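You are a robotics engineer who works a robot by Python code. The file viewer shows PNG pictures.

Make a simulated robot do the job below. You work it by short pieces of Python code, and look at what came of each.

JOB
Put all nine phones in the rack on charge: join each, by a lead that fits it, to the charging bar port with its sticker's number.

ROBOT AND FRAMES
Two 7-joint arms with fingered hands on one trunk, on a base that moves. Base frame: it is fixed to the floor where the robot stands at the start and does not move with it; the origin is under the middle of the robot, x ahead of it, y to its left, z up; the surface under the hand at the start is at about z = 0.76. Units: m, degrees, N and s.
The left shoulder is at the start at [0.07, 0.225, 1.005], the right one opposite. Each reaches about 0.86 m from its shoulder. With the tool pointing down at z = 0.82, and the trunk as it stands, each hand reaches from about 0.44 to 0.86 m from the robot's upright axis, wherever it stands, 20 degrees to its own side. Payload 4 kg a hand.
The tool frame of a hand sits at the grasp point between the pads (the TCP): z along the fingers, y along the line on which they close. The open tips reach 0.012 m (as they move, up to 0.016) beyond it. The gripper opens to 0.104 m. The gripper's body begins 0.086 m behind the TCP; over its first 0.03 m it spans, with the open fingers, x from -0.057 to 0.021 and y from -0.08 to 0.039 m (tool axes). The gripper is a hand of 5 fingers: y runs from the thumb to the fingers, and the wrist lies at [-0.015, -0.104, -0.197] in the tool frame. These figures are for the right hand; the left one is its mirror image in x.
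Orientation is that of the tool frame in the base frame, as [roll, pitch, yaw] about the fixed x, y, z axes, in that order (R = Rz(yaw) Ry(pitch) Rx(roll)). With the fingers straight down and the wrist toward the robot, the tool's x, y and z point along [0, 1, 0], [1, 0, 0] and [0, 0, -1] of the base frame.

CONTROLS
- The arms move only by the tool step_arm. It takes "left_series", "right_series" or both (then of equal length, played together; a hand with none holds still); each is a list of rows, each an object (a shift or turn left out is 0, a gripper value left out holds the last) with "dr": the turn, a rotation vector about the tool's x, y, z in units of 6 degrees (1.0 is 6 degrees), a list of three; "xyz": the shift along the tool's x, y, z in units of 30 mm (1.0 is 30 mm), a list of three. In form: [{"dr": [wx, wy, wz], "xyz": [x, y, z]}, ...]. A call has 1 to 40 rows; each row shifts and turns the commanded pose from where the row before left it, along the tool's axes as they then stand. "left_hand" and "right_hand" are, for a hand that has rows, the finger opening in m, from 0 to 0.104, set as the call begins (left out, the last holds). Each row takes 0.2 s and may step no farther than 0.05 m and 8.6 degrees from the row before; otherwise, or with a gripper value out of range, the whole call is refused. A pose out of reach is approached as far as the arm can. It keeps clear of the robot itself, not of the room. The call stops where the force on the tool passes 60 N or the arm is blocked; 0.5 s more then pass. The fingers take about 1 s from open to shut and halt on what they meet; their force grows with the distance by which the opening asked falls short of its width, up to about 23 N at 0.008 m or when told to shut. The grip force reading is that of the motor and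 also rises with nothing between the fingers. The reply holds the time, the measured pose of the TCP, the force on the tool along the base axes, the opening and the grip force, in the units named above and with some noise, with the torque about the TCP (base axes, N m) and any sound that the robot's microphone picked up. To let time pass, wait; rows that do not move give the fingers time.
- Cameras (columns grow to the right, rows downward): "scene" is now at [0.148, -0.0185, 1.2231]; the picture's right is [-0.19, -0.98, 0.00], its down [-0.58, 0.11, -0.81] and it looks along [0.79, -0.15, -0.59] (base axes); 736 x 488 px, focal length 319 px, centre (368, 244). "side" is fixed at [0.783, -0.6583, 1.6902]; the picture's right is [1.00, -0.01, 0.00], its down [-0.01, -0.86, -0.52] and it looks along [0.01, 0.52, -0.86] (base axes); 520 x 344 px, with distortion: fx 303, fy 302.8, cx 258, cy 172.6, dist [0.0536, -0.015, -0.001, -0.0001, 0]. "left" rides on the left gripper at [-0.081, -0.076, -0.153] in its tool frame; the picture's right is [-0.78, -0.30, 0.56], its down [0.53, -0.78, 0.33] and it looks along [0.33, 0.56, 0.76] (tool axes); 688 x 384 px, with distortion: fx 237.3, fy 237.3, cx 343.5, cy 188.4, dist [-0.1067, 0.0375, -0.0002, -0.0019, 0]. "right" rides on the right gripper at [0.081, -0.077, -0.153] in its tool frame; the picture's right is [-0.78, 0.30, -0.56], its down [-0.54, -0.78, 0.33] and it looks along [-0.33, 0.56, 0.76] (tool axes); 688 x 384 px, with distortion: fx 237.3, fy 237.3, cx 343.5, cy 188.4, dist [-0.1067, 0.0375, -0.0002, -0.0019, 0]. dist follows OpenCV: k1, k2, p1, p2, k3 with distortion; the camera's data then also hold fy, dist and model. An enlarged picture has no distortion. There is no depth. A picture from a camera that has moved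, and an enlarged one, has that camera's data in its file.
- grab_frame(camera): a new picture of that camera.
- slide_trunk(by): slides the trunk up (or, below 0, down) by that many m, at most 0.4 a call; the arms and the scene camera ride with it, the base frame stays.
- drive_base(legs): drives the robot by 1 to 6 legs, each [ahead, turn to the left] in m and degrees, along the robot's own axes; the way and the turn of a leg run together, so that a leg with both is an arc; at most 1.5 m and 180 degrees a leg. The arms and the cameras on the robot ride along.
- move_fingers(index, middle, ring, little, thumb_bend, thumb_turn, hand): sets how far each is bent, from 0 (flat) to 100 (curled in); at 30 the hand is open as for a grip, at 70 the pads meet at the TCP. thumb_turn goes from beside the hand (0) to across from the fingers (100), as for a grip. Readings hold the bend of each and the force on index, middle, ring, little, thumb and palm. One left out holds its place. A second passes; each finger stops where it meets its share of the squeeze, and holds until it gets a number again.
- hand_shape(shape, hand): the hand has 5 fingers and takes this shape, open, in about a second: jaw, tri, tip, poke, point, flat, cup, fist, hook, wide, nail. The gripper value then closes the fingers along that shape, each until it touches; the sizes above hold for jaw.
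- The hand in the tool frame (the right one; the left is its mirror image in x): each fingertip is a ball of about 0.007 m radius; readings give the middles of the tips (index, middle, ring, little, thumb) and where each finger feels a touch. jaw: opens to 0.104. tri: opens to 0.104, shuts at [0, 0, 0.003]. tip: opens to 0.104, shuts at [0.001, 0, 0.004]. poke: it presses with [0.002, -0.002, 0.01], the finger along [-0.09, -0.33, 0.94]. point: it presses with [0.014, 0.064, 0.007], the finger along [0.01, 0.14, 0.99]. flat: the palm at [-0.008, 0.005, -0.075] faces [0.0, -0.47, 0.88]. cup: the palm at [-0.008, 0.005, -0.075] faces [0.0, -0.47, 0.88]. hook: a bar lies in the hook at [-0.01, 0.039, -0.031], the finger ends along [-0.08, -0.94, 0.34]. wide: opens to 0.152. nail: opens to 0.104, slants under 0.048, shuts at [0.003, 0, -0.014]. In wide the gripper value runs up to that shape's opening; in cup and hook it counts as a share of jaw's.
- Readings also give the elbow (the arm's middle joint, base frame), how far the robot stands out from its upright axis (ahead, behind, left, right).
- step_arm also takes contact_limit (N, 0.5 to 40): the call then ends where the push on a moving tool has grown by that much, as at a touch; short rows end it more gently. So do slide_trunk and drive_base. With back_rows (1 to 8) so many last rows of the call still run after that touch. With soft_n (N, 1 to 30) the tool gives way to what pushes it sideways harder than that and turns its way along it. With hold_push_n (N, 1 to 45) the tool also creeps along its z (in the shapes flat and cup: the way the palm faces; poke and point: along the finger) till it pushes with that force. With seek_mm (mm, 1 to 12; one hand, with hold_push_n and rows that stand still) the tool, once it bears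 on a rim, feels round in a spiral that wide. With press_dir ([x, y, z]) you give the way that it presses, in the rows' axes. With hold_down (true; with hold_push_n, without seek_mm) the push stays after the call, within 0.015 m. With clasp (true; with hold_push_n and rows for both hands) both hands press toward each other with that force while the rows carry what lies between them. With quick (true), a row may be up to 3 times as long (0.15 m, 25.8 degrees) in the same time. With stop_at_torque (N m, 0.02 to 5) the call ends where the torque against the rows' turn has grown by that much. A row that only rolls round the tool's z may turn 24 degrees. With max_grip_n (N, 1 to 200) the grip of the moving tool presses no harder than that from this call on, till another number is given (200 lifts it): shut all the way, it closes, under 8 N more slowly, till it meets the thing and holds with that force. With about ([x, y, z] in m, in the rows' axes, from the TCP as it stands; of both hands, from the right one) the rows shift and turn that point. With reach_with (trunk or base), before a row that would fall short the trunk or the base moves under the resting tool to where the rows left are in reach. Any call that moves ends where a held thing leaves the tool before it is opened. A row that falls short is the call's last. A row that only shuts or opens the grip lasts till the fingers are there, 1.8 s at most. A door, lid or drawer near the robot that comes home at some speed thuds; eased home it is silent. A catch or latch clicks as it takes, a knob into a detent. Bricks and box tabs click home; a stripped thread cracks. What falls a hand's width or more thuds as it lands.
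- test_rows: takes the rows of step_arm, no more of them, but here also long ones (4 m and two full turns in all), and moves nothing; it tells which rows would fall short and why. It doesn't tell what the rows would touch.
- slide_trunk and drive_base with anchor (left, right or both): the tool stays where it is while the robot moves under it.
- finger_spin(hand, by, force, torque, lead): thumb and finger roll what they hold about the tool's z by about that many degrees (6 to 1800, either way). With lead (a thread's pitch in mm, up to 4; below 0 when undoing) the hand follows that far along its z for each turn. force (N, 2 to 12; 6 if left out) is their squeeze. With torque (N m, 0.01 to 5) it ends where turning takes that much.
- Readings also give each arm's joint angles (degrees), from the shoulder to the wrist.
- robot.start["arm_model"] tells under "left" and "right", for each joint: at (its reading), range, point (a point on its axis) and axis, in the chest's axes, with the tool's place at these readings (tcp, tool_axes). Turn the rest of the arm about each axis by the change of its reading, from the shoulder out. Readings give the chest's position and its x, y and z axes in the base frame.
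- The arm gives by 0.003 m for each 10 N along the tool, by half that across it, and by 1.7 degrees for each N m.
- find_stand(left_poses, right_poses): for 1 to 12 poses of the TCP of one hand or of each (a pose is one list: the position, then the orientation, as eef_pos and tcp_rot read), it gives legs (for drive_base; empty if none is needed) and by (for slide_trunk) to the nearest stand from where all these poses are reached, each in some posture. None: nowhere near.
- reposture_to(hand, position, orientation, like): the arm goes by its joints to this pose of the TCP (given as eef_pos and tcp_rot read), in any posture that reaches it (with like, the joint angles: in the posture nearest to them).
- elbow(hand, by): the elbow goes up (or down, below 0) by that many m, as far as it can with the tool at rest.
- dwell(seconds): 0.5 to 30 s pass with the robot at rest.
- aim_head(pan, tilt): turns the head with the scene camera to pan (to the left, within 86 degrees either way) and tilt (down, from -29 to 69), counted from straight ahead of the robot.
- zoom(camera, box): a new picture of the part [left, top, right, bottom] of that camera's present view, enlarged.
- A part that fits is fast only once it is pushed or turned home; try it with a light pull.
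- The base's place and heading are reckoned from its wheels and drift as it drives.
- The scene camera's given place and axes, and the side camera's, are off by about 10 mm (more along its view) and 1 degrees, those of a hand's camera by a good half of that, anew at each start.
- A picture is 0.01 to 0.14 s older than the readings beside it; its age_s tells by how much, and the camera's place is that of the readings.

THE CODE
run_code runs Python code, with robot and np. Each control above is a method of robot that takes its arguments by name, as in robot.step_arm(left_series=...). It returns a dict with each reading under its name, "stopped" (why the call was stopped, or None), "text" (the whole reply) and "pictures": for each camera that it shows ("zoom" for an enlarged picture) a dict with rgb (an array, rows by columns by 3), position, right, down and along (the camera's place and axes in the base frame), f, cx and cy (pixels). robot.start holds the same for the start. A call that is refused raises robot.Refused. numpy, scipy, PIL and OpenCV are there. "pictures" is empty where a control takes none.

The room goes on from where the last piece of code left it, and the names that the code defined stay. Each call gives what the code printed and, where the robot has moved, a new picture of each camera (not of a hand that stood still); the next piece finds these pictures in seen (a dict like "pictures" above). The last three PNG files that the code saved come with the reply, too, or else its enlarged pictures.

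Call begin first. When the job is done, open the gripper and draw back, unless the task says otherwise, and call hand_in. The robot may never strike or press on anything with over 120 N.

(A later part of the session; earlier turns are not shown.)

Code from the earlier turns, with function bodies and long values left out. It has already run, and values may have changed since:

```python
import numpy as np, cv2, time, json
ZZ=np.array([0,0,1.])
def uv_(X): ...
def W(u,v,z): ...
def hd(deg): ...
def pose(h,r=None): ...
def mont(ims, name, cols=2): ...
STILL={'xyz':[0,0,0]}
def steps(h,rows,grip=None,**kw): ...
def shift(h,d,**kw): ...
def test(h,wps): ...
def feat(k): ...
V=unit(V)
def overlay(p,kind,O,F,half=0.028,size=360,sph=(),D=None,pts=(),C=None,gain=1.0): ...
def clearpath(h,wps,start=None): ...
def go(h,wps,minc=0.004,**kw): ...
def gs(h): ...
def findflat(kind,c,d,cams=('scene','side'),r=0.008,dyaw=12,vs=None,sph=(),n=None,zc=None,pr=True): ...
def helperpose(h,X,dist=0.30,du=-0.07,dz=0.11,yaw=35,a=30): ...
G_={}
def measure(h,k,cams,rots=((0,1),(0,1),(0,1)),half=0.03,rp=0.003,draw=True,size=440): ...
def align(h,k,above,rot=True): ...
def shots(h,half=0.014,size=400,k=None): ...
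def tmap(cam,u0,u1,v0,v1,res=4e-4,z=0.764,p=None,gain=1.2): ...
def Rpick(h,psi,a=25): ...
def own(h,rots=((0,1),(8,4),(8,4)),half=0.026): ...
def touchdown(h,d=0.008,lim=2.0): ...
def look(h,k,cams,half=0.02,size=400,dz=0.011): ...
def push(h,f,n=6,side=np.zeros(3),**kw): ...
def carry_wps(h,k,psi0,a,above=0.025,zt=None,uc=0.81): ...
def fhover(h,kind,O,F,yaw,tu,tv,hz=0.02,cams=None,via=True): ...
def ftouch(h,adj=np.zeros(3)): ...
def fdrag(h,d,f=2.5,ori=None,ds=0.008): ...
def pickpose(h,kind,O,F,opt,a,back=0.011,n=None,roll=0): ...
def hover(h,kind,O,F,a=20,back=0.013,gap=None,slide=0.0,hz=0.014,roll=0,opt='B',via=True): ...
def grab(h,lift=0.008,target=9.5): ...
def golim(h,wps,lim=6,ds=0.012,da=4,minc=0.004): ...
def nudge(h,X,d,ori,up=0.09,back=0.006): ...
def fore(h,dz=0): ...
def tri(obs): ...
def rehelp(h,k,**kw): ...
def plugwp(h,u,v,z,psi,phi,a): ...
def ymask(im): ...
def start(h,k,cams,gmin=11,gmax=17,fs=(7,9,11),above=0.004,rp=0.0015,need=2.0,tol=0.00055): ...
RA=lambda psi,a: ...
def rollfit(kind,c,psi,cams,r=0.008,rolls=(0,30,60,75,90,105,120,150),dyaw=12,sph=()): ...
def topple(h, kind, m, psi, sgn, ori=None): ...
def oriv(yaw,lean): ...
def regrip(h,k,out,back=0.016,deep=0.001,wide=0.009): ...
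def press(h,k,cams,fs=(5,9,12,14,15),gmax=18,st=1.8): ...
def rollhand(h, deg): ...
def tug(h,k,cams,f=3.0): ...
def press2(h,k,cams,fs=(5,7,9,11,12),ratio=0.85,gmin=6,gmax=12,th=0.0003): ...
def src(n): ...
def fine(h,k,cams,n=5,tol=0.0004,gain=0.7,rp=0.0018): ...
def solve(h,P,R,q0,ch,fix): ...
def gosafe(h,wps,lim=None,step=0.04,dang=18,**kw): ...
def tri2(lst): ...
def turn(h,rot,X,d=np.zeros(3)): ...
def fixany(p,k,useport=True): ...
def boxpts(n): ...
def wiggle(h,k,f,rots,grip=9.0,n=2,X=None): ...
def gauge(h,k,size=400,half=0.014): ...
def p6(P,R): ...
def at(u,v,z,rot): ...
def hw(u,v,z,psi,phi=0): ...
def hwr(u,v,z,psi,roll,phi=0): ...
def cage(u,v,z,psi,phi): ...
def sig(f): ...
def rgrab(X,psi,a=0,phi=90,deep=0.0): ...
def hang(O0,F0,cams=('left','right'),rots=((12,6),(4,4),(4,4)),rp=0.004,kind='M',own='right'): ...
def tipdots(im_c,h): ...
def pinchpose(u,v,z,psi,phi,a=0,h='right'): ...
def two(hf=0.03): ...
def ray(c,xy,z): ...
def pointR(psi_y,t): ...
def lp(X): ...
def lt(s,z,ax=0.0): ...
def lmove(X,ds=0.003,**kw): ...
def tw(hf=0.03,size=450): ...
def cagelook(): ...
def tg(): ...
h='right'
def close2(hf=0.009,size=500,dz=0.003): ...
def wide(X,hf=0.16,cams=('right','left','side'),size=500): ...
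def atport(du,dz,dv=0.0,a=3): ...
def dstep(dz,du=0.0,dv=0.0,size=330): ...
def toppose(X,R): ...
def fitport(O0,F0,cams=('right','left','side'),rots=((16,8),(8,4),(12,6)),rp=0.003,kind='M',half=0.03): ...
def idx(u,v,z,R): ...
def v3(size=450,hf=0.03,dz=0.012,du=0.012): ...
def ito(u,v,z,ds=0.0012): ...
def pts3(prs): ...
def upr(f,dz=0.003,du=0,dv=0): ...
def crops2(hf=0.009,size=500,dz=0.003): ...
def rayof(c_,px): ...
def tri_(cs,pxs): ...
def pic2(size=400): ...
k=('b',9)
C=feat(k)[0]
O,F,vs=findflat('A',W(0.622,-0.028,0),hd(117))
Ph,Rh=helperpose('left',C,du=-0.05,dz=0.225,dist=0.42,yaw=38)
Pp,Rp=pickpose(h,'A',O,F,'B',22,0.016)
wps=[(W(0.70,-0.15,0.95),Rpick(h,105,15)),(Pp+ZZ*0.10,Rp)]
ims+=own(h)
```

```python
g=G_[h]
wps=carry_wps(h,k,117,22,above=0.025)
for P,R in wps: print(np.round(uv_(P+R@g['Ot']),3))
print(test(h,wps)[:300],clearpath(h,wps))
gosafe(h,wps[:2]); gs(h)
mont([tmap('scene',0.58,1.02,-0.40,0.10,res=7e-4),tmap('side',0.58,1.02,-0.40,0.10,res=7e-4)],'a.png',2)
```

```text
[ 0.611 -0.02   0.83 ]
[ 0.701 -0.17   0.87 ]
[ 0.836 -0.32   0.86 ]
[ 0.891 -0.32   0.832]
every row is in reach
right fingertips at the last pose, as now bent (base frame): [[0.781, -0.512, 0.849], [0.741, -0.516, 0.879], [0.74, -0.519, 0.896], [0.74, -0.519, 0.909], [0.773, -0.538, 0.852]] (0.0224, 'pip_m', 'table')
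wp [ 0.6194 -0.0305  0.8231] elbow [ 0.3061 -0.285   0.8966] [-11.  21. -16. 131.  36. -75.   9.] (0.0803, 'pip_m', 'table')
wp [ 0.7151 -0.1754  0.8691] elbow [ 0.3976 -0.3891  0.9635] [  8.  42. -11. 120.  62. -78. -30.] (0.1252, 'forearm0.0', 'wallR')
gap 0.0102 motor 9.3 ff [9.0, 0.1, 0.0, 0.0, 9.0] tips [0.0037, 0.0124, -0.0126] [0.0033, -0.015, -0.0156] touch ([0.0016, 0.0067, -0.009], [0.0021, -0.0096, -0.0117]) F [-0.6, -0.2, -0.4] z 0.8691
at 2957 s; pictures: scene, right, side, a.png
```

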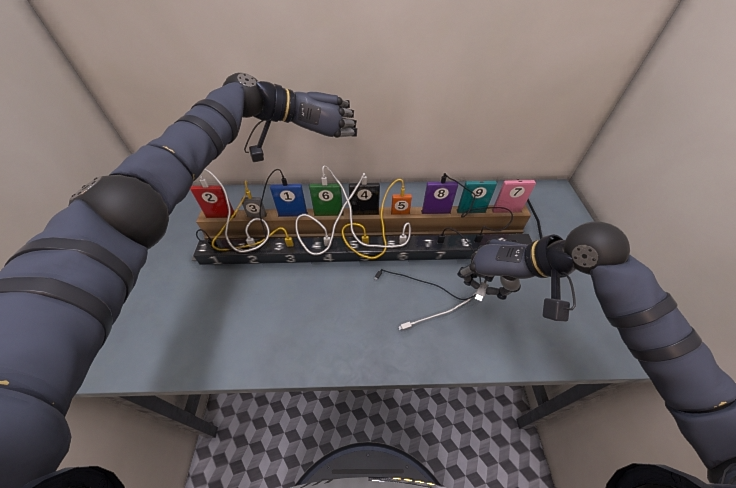

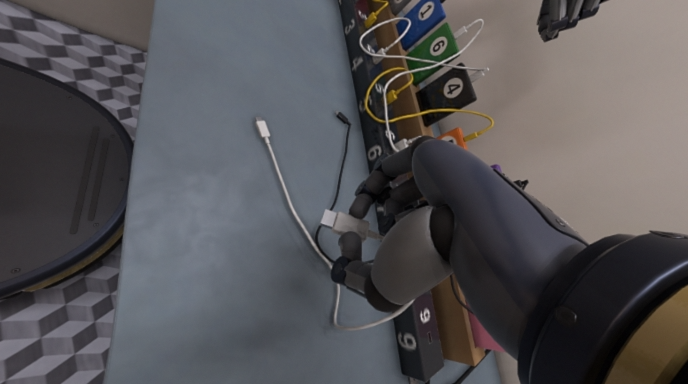

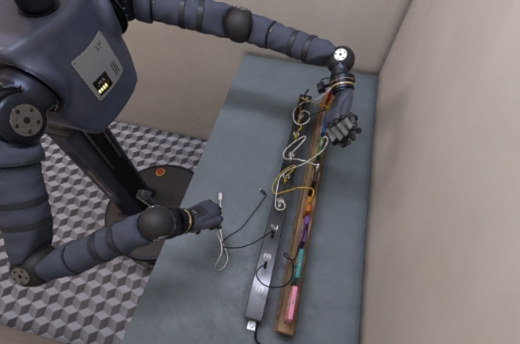

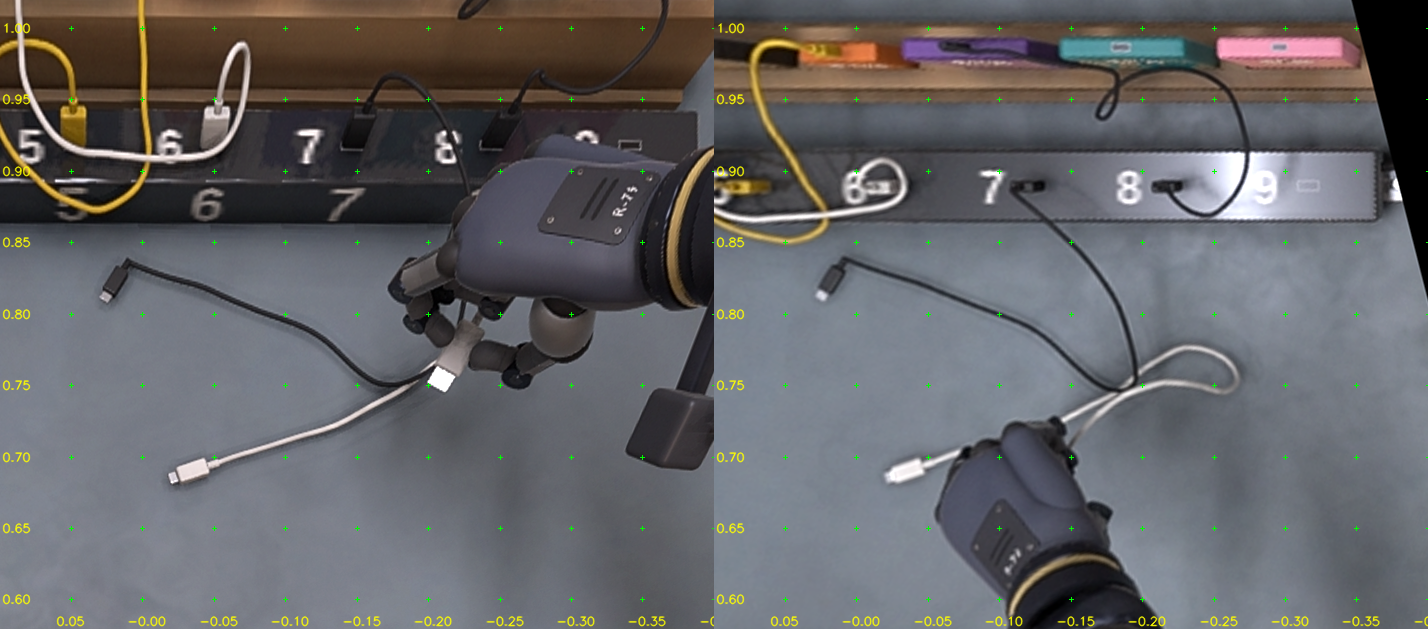

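```python
w2=[plugwp(h,0.72,-0.31,0.89,165,55,22),plugwp(h,0.78,-0.33,0.875,180,90,22)]
gosafe(h,w2); gs(h)
rehelp_pose=helperpose('left',C,du=-0.05,dz=0.225,dist=0.42,yaw=38)
gosafe('left',[(rehelp_pose[0]+W(0.05,0.08,0.02),rehelp_pose[1]),rehelp_pose])
mont([tmap('scene',0.58,1.02,-0.40,0.10,res=7e-4),tmap('side',0.58,1.02,-0.40,0.10,res=7e-4)]+wide(C+W(-0.05,0,0.04),0.13,cams=('left',),size=620),'a.png',3)
```

```text
wp [ 0.7315 -0.3104  0.8977] elbow [ 0.3132 -0.4332  1.0078] [-14.  52.  14. 117.  78. -61. -77.] (0.0822, 'forearm0.0', 'wallR')
wp [ 0.7886 -0.3276  0.8886] elbow [ 0.3077 -0.3722  0.9481] [ -12.   36.   19.  101.  100.  -54. -142.] (0.0858, 'cam', 'table')
gap 0.0102 motor 9.2 ff [9.0, 0.0, 0.0, 0.0, 9.0] tips [0.0037, 0.0124, -0.0126] [0.0033, -0.015, -0.0156] touch ([0.0002, 0.0077, -0.0096], [0.0016, -0.0088, -0.0123]) F [-0.9, 0.4, 0.7] z 0.8886
wp [0.9788 0.0137 1.037 ] elbow [0.6565 0.3682 1.1189] [  74.   20.  -68.   61.  122.  -50. -131.] (0.1254, 'cam', 'ph1')
wp [ 0.9296 -0.0653  1.0165] elbow [0.6608 0.3506 1.1168] [  73.   17.  -75.   71.  113.  -38. -118.] (0.1205, 'thenar', 'ph4')
at 2969 s; pictures: scene, right, left, side
```

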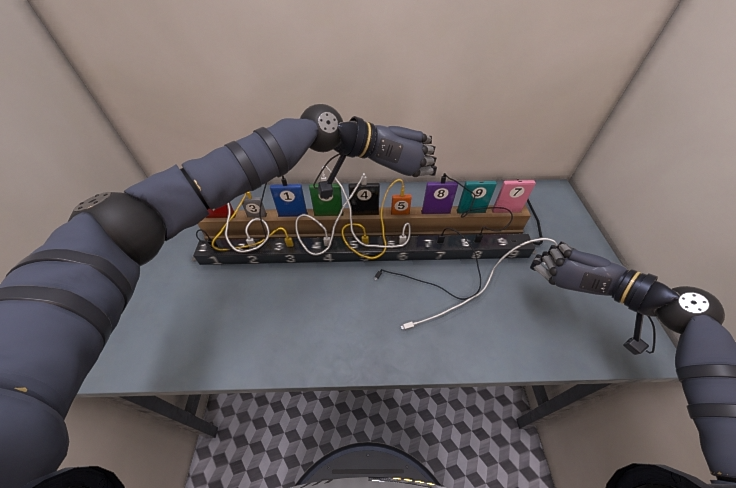

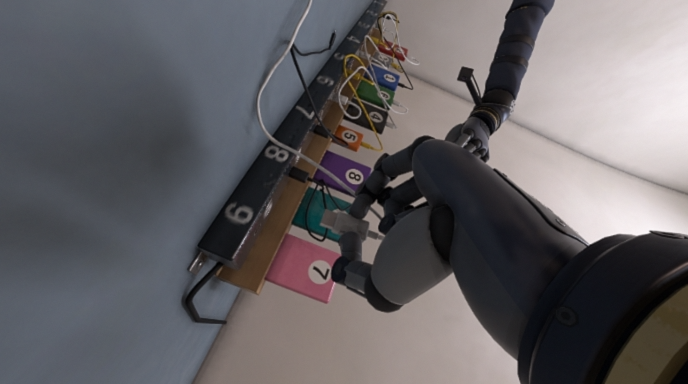

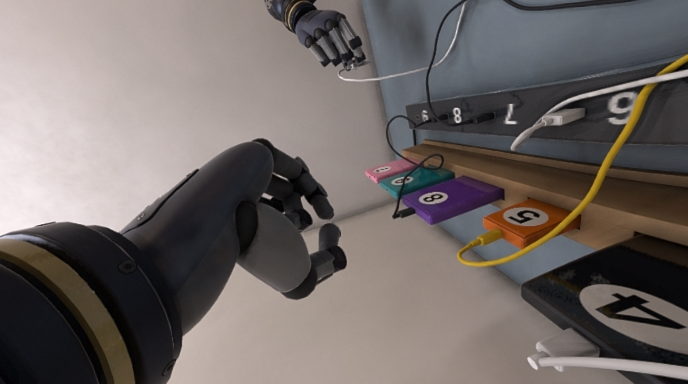

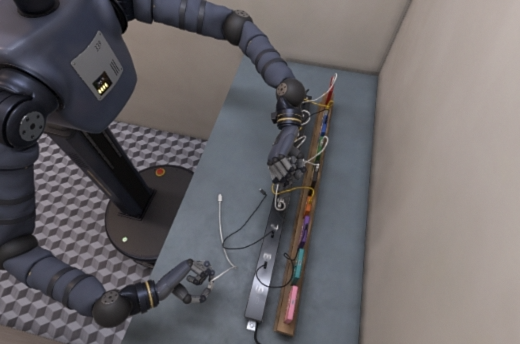

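```python
gosafe(h,[plugwp(h,0.84,-0.325,0.85,180,90,22),wps[-1]]); gs(h)
cams=['right','left']
e,w=measure(h,k,cams,rots=((8,4),(8,4),(8,4)))
mont(g['ims']+wide(C+W(-0.02,0.02,0.05),0.09,cams=('left','scene','side'),size=400),'a.png',3)
```

```text
wp [ 0.8463 -0.3223  0.8648] elbow [ 0.364  -0.3635  0.938 ] [   1.   34.   10.   89.   97.  -54. -145.] (0.0627, 'cam', 'table')
wp [ 0.8973 -0.3173  0.8436] elbow [ 0.417  -0.3452  0.9365] [  12.   31.    5.   76.   96.  -54. -150.] (0.042, 'cam', 'table')
gap 0.0102 motor 9.4 ff [8.9, 0.0, 0.0, 0.1, 9.1] tips [0.0037, 0.0124, -0.0126] [0.0033, -0.015, -0.0156] touch ([0.001, 0.007, -0.0104], [0.0014, -0.0087, -0.0124]) F [-0.2, -0.1, 0.0] z 0.8436
tip-port mm [-4.01  0.62 21.22] rot uvz [-1.   0.3 -0.6] [(194, 0.89), (83, 0.31)] [(0.81, [-0.1, -0.4, -1.8]), (0.72, [-2.5, -0.5, 0.5])] S [[0.0, 0.0], [0.0, 0.0]] pinch [-16.5  -1.6   4.5]
at 2973 s; pictures: scene, right, side, a.png
```

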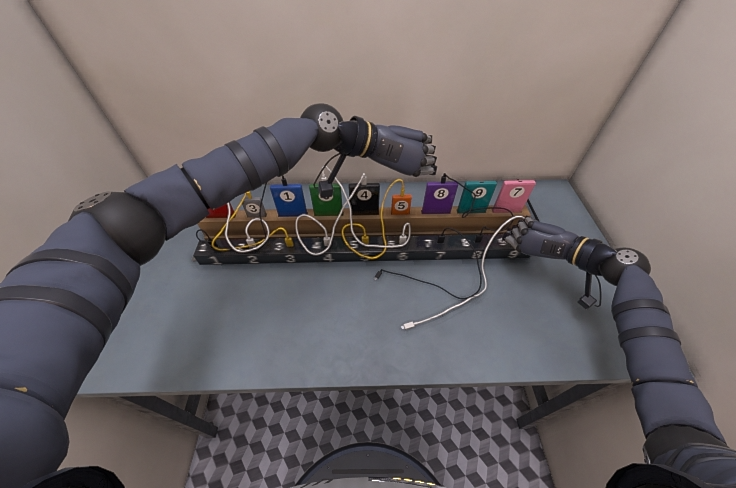

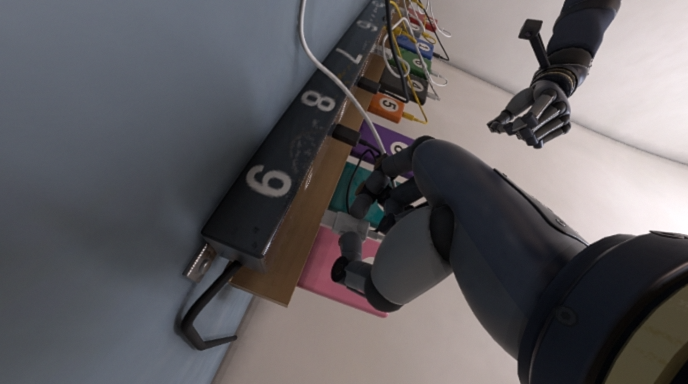

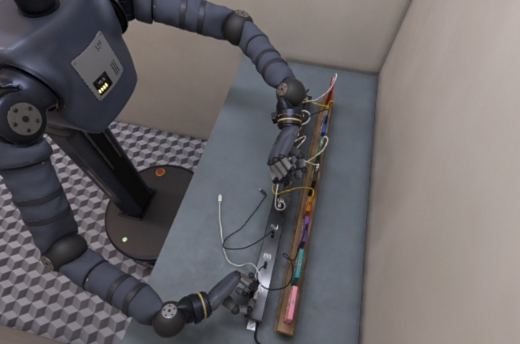

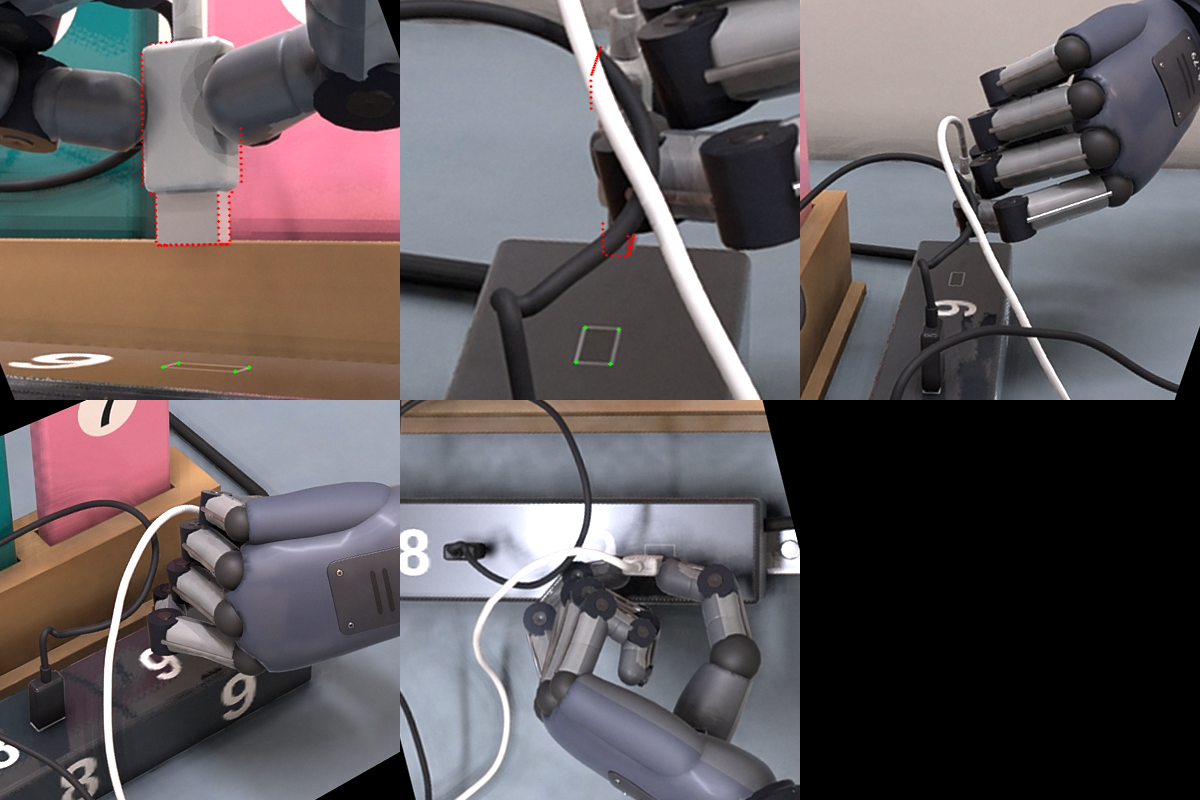

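```python
P,R=align(h,k,0.007,rot=False); go(h,[(P,R)],ds=0.005); steps(h,[STILL]*2)
cams=['right','left','side']
e,w=measure(h,k,cams,rots=((4,4),(4,4),(4,4)),rp=0.003)
mont(shots(h,half=0.016,size=450,k=k),'a.png',2)
```

```text
tip-port mm [-1.81 -0.73  7.88] rot uvz [-0.8 -0.1  0.4] [(158, 0.78), (54, 0.87), (121, 0.93)] [('ref', 0.95, [-0.7, 1.3, -0.7]), (0.7, [-2.6, -0.7, 0.7]), 'none'] S [[0.0, -0.0], [0.0, 0.0], [-0.3, 0.8]] pinch [-17.3  -3.3   3.6]
at 2975 s; pictures: scene, right, side, a.png
```

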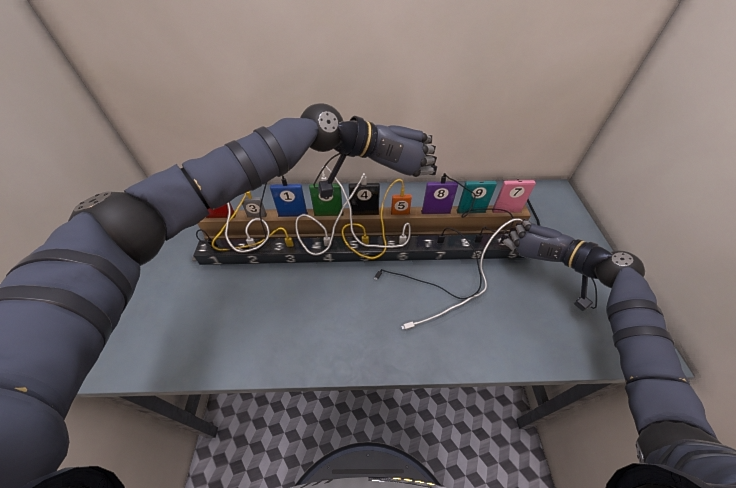

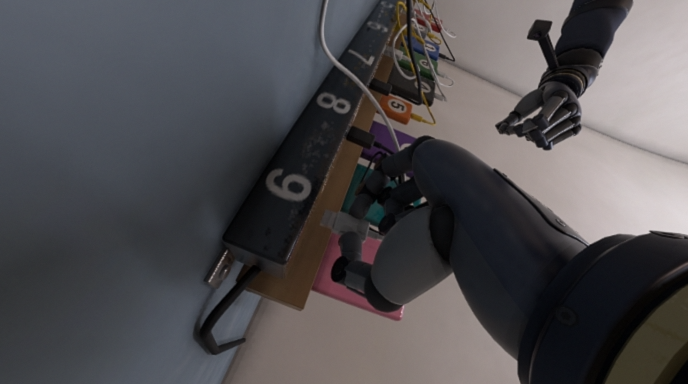

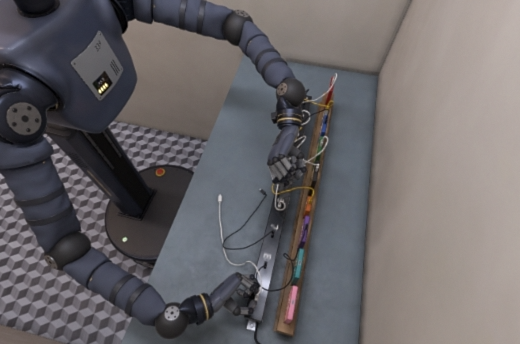

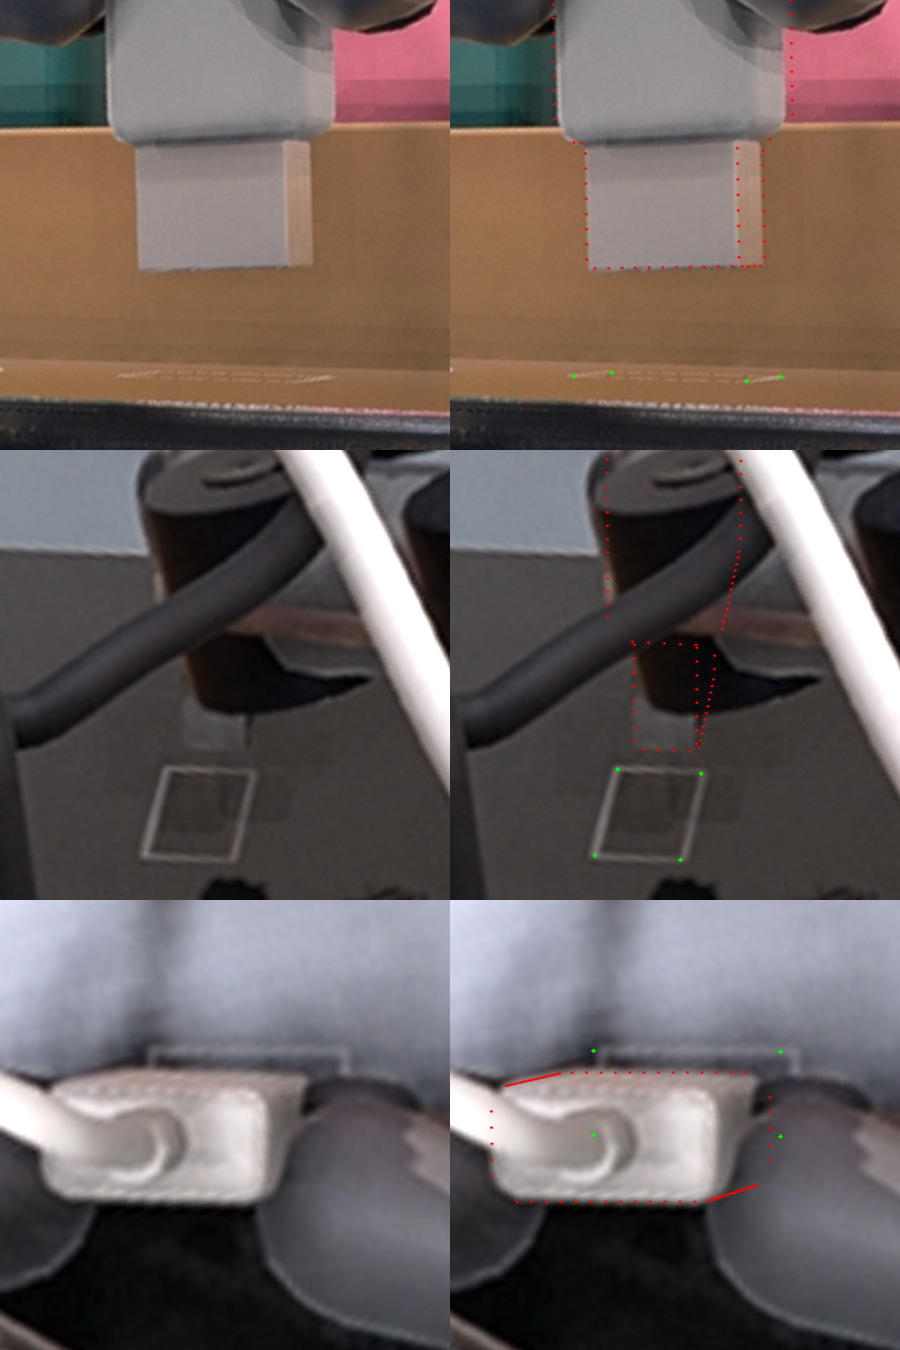

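```python
P,R=align(h,k,0.004,rot=False); go(h,[(P,R)],ds=0.003); steps(h,[STILL]*2)
e,w=fine(h,k,cams,n=4,tol=0.00045,rp=0.0015)
mont(shots(h,half=0.014,size=400,k=k)[1::2],'a.png',3)
```

```text
tip-port mm [0.1  0.68 4.  ] rot uvz [-0.9 -0.2  0.5] [(160, 0.84), (57, 1.0), (119, 0.87)] [('ref', 0.96, [-0.6, 1.2, -0.5]), 'cached', 'none'] S [[-0.0, -0.0], [-0.1, 0.1], [-0.2, 0.4]] pinch [-17.5  -2.3   3.3]
   asked [-0.07 -0.47 -0.  ] moved [-0.19 -0.46 -0.9 ]
tip-port mm [ 0.21 -0.32  3.88] rot uvz [-0.8 -0.3  0. ] [(159, 0.86), (54, 0.98), (119, 0.84)] [('ref', 0.96, [-0.2, 0.4, -1.0]), 'cached', 'none'] S [[-0.0, -0.0], [-0.0, 0.1], [-0.3, 0.4]] pinch [-16.2  -2.    3.2]
at 2977 s; pictures: scene, right, side, a.png
```

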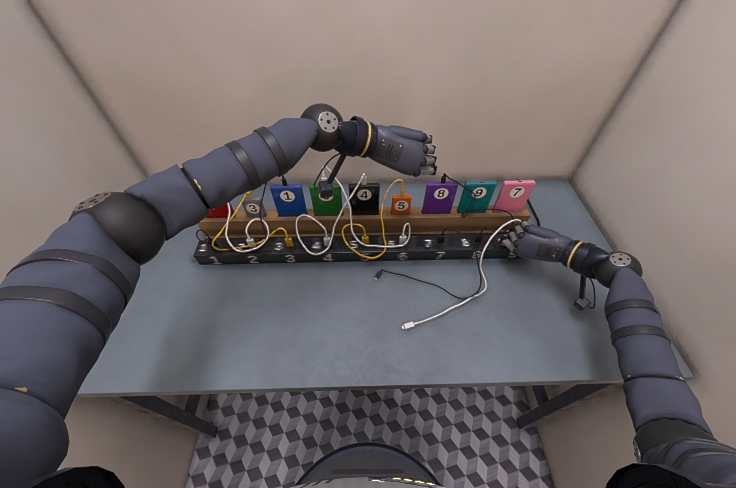

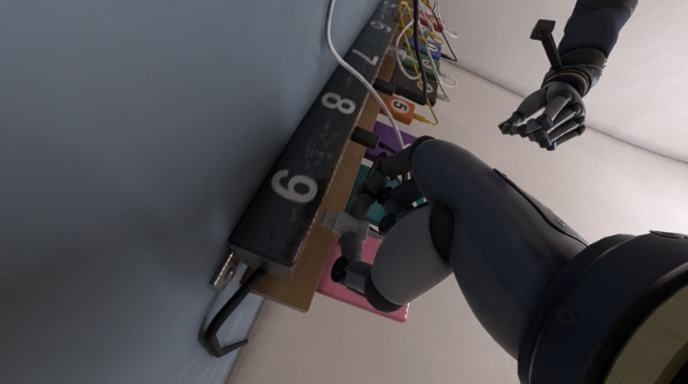

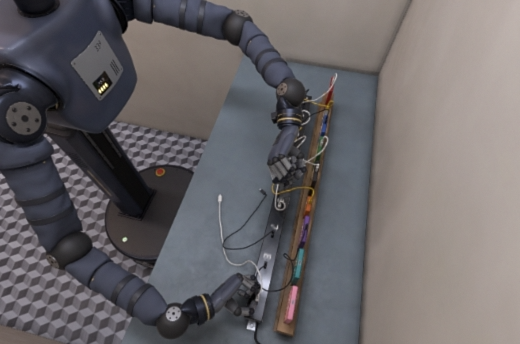

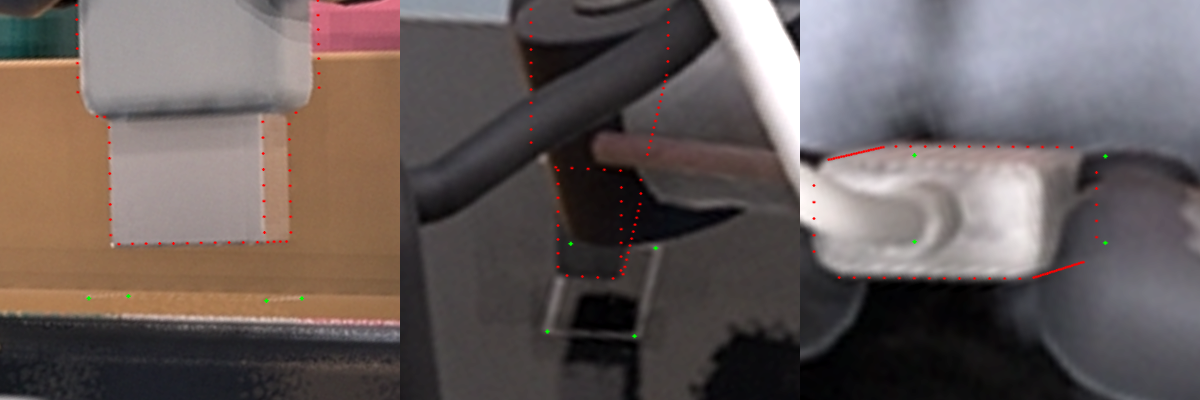

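```python
g['gmin']=16
touchdown(h,0.008,2.5); ims=look(h,k,['right','left'],size=400)
push(h,4,n=7,grip=0.0,max_grip_n=16); ims+=look(h,k,['right','left'],size=400); gs(h)
mont(ims,'a.png',4)
```

```text
touchdown True hand depth 1.3 heard None
push 4 hand depth 2.1 F [-0.4  1.   3.1] gap 0.0101 grip 15.9 heard None
gap 0.0101 motor 15.9 ff [14.8, 0.0, 0.1, 0.0, 12.5] tips [0.0076, 0.0111, -0.013] [0.002, -0.0138, -0.0147] touch ([0.0081, 0.0059, -0.0096], [0.0053, -0.0089, -0.0111]) F [0.8, 3.6, 3.1] z 0.8191
at 2982 s; pictures: scene, right, side, a.png
```

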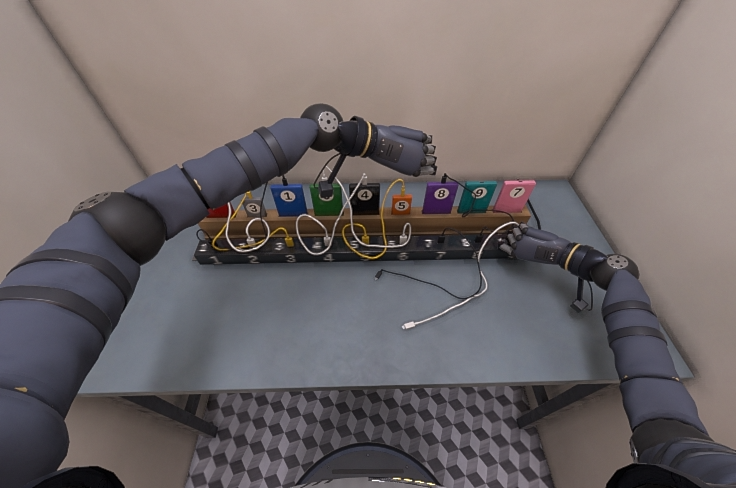

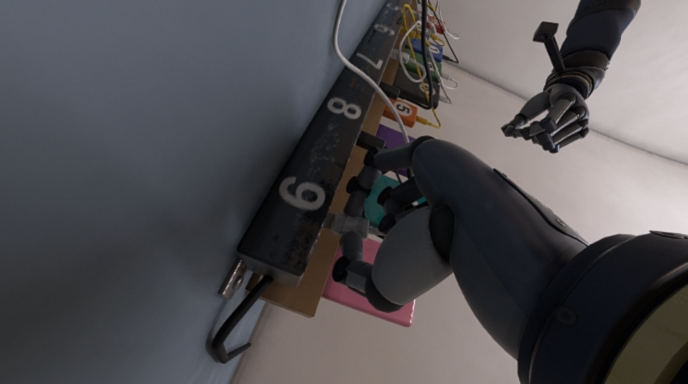

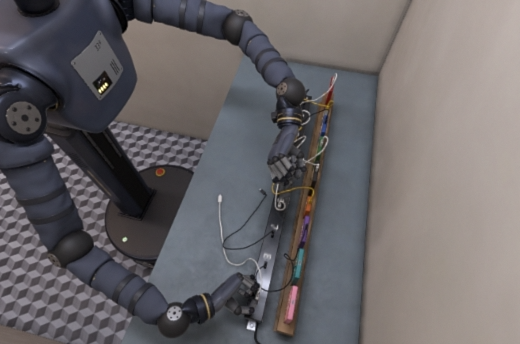

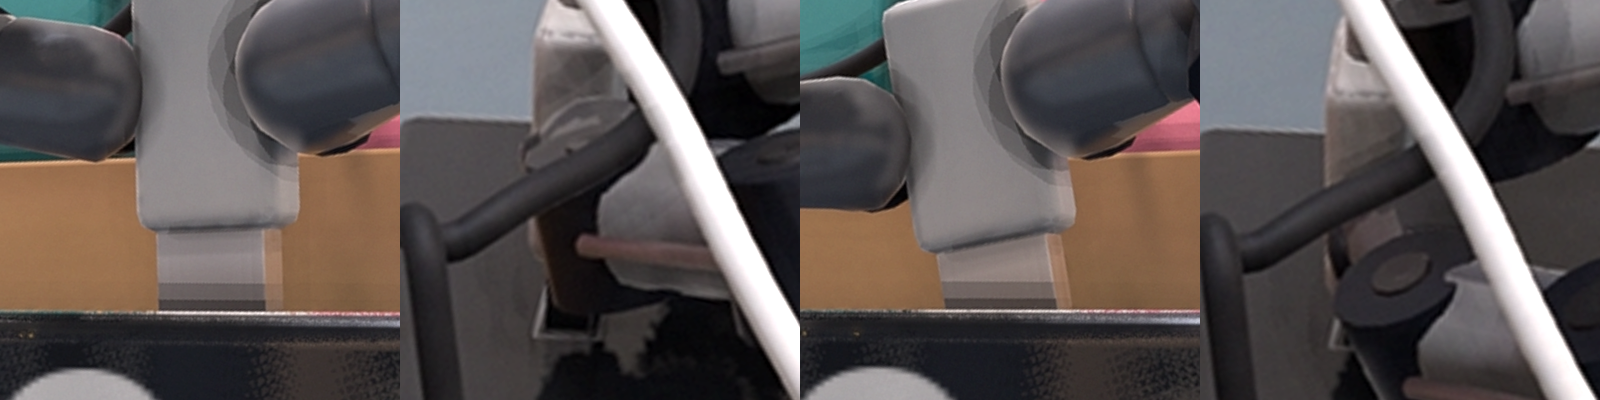

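```python
r=steps(h,[STILL]*4,grip=0.0,max_grip_n=7); gs(h); ims=look(h,k,['right'],size=400)
shift(h,-V*0.002,ds=0.001); steps(h,[STILL]*2); gs(h); ims+=look(h,k,['right','left','side'],size=400)
mont(ims,'a.png',4)
```

```text
gap 0.0104 motor 7.2 ff [9.0, 0.0, 0.0, 0.0, 10.1] tips [0.0031, 0.0123, -0.0138] [0.0025, -0.0152, -0.0147] touch ([0.0007, 0.0075, -0.0106], [0.0007, -0.0091, -0.0104]) F [-0.8, -1.3, 2.8] z 0.8176
gap 0.0105 motor 7.0 ff [7.5, 0.1, 0.0, 0.0, 7.2] tips [0.0031, 0.0123, -0.0138] [0.0025, -0.0152, -0.0147] touch ([0.0013, 0.0071, -0.0114], [0.003, -0.0087, -0.0119]) F [-0.5, 1.2, 3.0] z 0.8182
at 2984 s; pictures: scene, right, side, a.png
```

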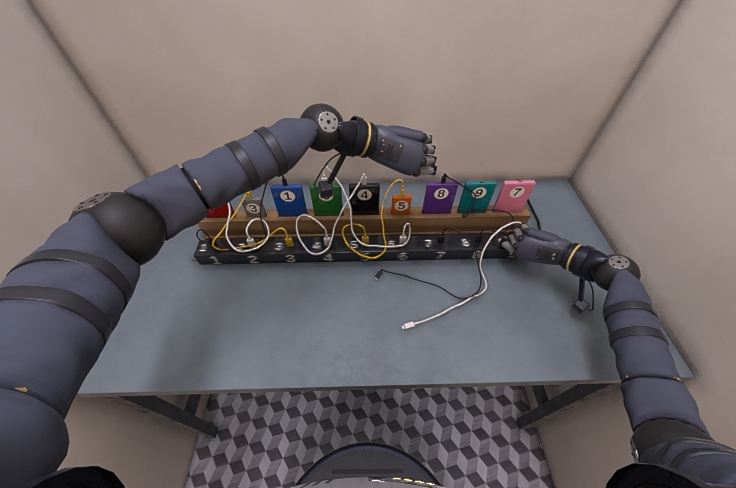

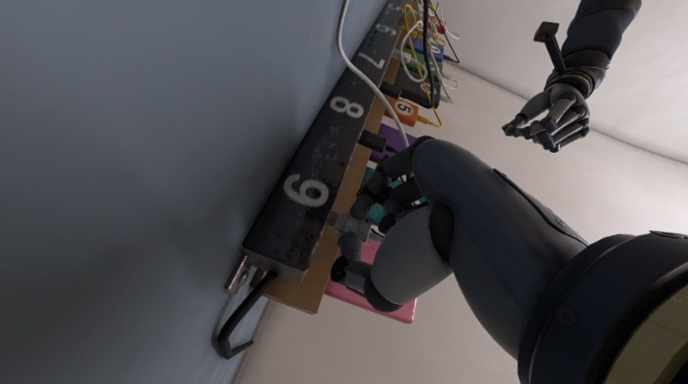

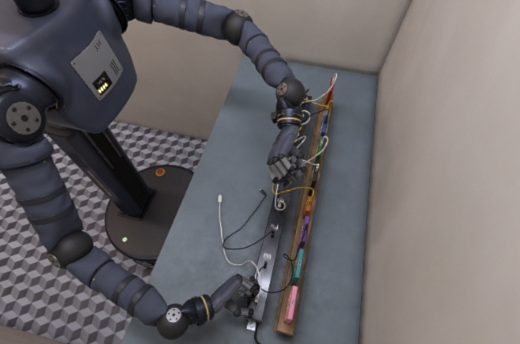

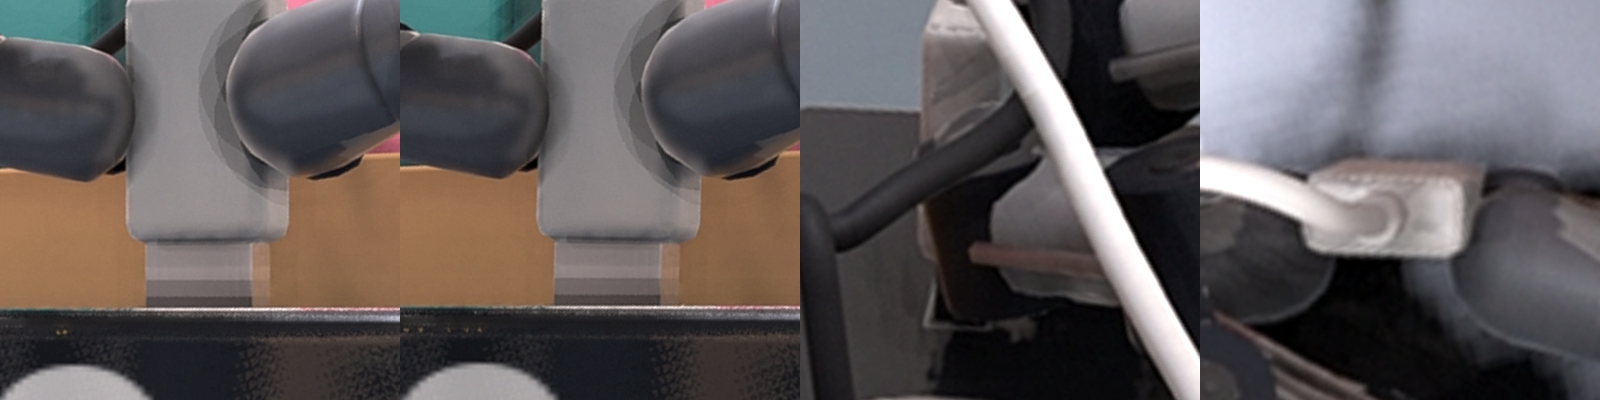

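```python
ims=press2(h,k,['right','left'],fs=(5,6.5,8),ratio=1.3,gmin=8,gmax=12,th=-0.0002); gs(h)
mont(ims+look(h,k,['left','side'],size=300),'a.png',5)
```

```text
push 5 hand depth 2.8 F [-0.8  0.7  4.3] gap 0.01 grip 7.7 heard None
   index x 3.4 thumb x 2.5
push 6.5 hand depth 5.7 F [-0.9  0.5  5.6] gap 0.01 grip 8.6 heard None
   index x 3.4 thumb x 1.8
push 8 hand depth 7.1 F [-1.   1.1  6.9] gap 0.0105 grip 10.9 heard None
   index x 3.8 thumb x 2.0
gap 0.0105 motor 10.9 ff [10.8, 0.1, 0.0, 0.0, 9.5] tips [0.0038, 0.0108, -0.0131] [0.002, -0.0136, -0.015] touch ([0.0011, 0.0074, -0.0104], [0.0017, -0.0085, -0.0133]) F [-1.0, 0.8, 6.7] z 0.8141
at 2989 s; pictures: scene, right, side, a.png
```

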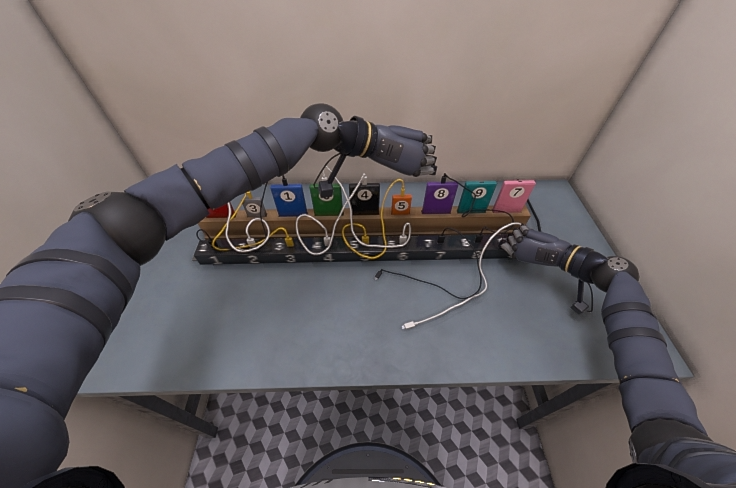

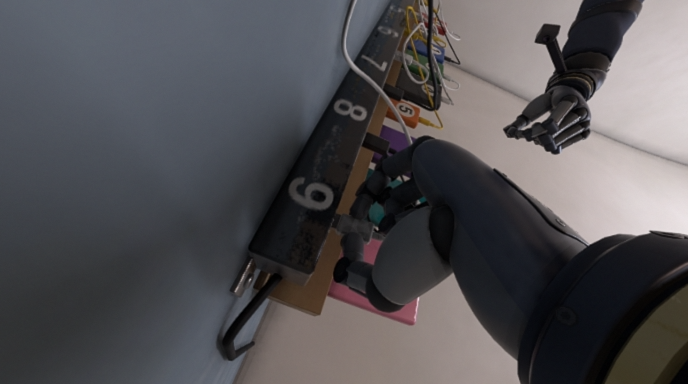

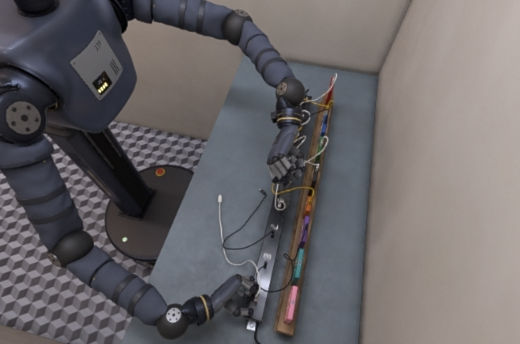

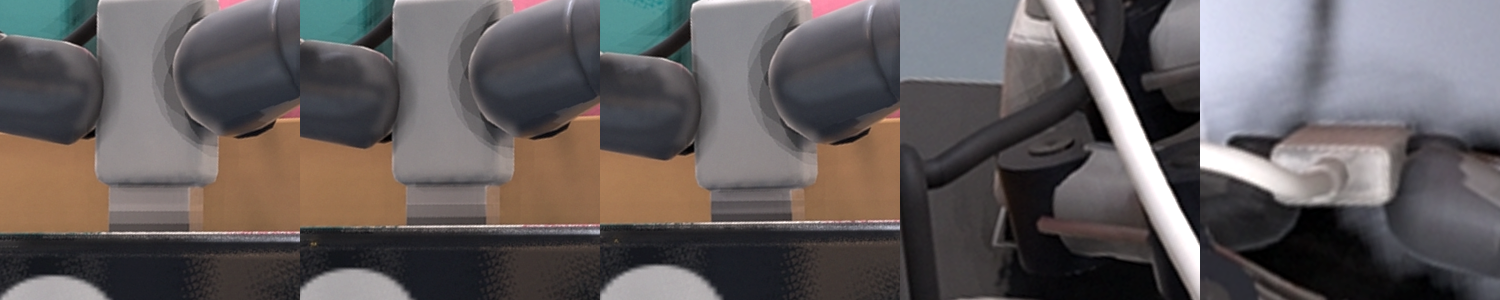

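```python
ims=regrip(h,k,0.0044,back=0.019)
mont(ims+look(h,k,['left','side'],size=300),'a.png',5)
```

```text
unloaded [-1.1 -0.3  2.1]
regrip ('ref', 0.94, [-0.4, 0.8, -0.9]) [ 2.7 -0.8  4.1]
regrip ('ref', 0.95, [0.1, -0.3, -1.6]) [-0.8  0.6  1.2]
gap 0.0096 motor 6.0 ff [7.0, 0.0, 0.0, 0.0, 6.5] tips [0.003, 0.0109, -0.013] [0.0034, -0.0146, -0.0154] touch ([0.0036, 0.0067, -0.0124], [0.0024, -0.009, -0.0144]) F [0.3, 0.6, 0.8] z 0.8189
at 2999 s; pictures: scene, right, side, a.png
```

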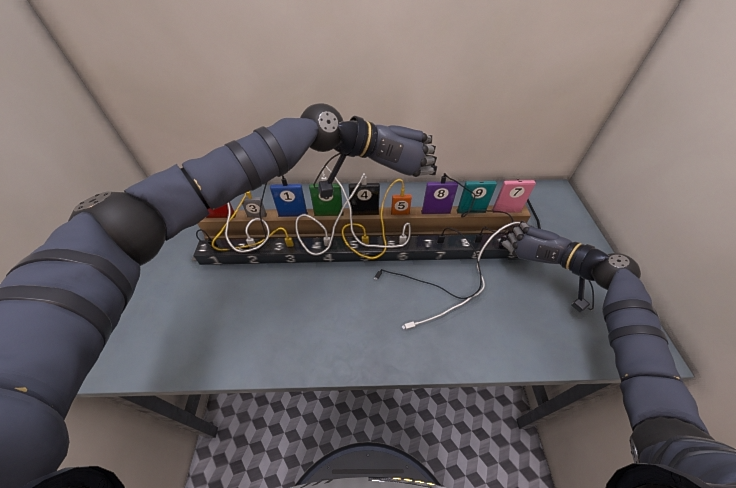

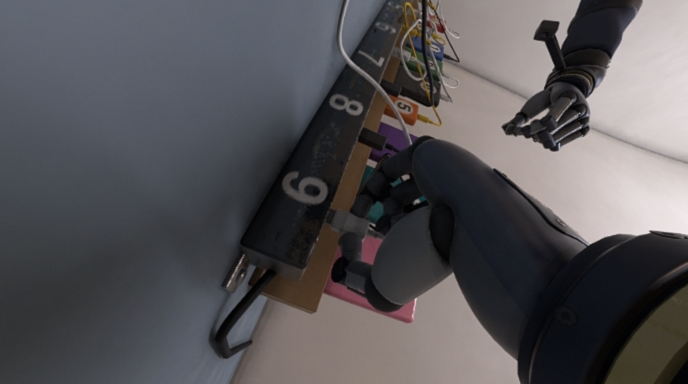

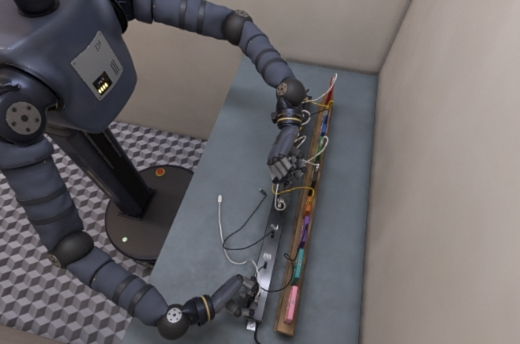

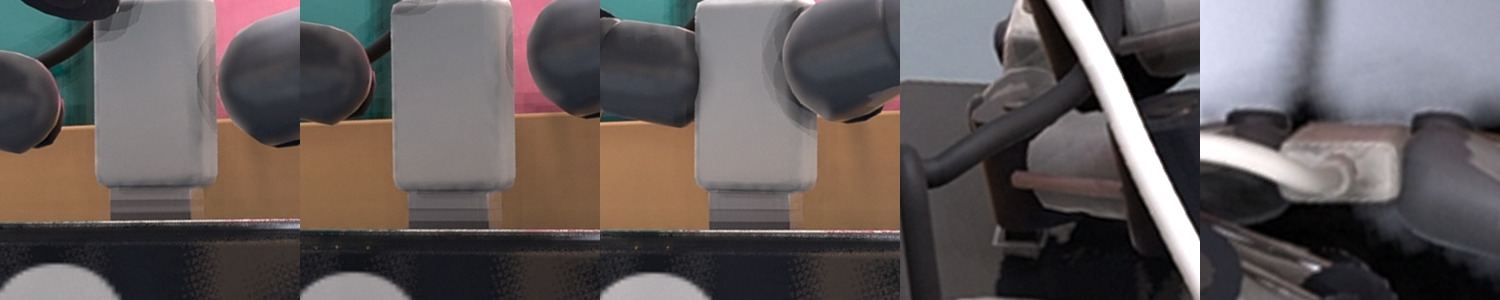

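```python
ims=press2(h,k,['right','left'],fs=(6,8.5,10.5,12,13.5),ratio=1.15,gmin=9,gmax=15,th=0.0003); gs(h)
mont(ims+look(h,k,['left','side'],size=300),'a.png',5)
```

```text
push 6 hand depth 5.4 F [-0.3  1.6  4.5] gap 0.0089 grip 9.2 heard None
   index x 4.4 thumb x 2.4
push 8.5 hand depth 5.7 F [-0.3  1.4  7.7] gap 0.0092 grip 10.5 heard None
   index x 3.1 thumb x 2.4
push 10.5 hand depth 7.2 F [-0.5  2.1 10.1] gap 0.0091 grip 12.3 heard None
   index x 3.1 thumb x 2.4
push 12 hand depth 7.7 F [-0.4  2.5 11.3] gap 0.0092 grip 13.8 heard None
   index x 3.1 thumb x 2.4
push 13.5 hand depth 11.5 F [ 0.1  2.7 11.7] gap 0.0093 grip 14.8 heard None
   index x 3.0 thumb x 2.4
gap 0.0093 motor 14.8 ff [16.9, 0.0, 0.0, 0.0, 14.6] tips [0.003, 0.0116, -0.0131] [0.0024, -0.0143, -0.0158] touch ([0.0039, 0.0071, -0.01], [0.0013, -0.0078, -0.0141]) F [1.5, 1.1, 11.6] z 0.812
at 3008 s; pictures: scene, right, side, a.png
```

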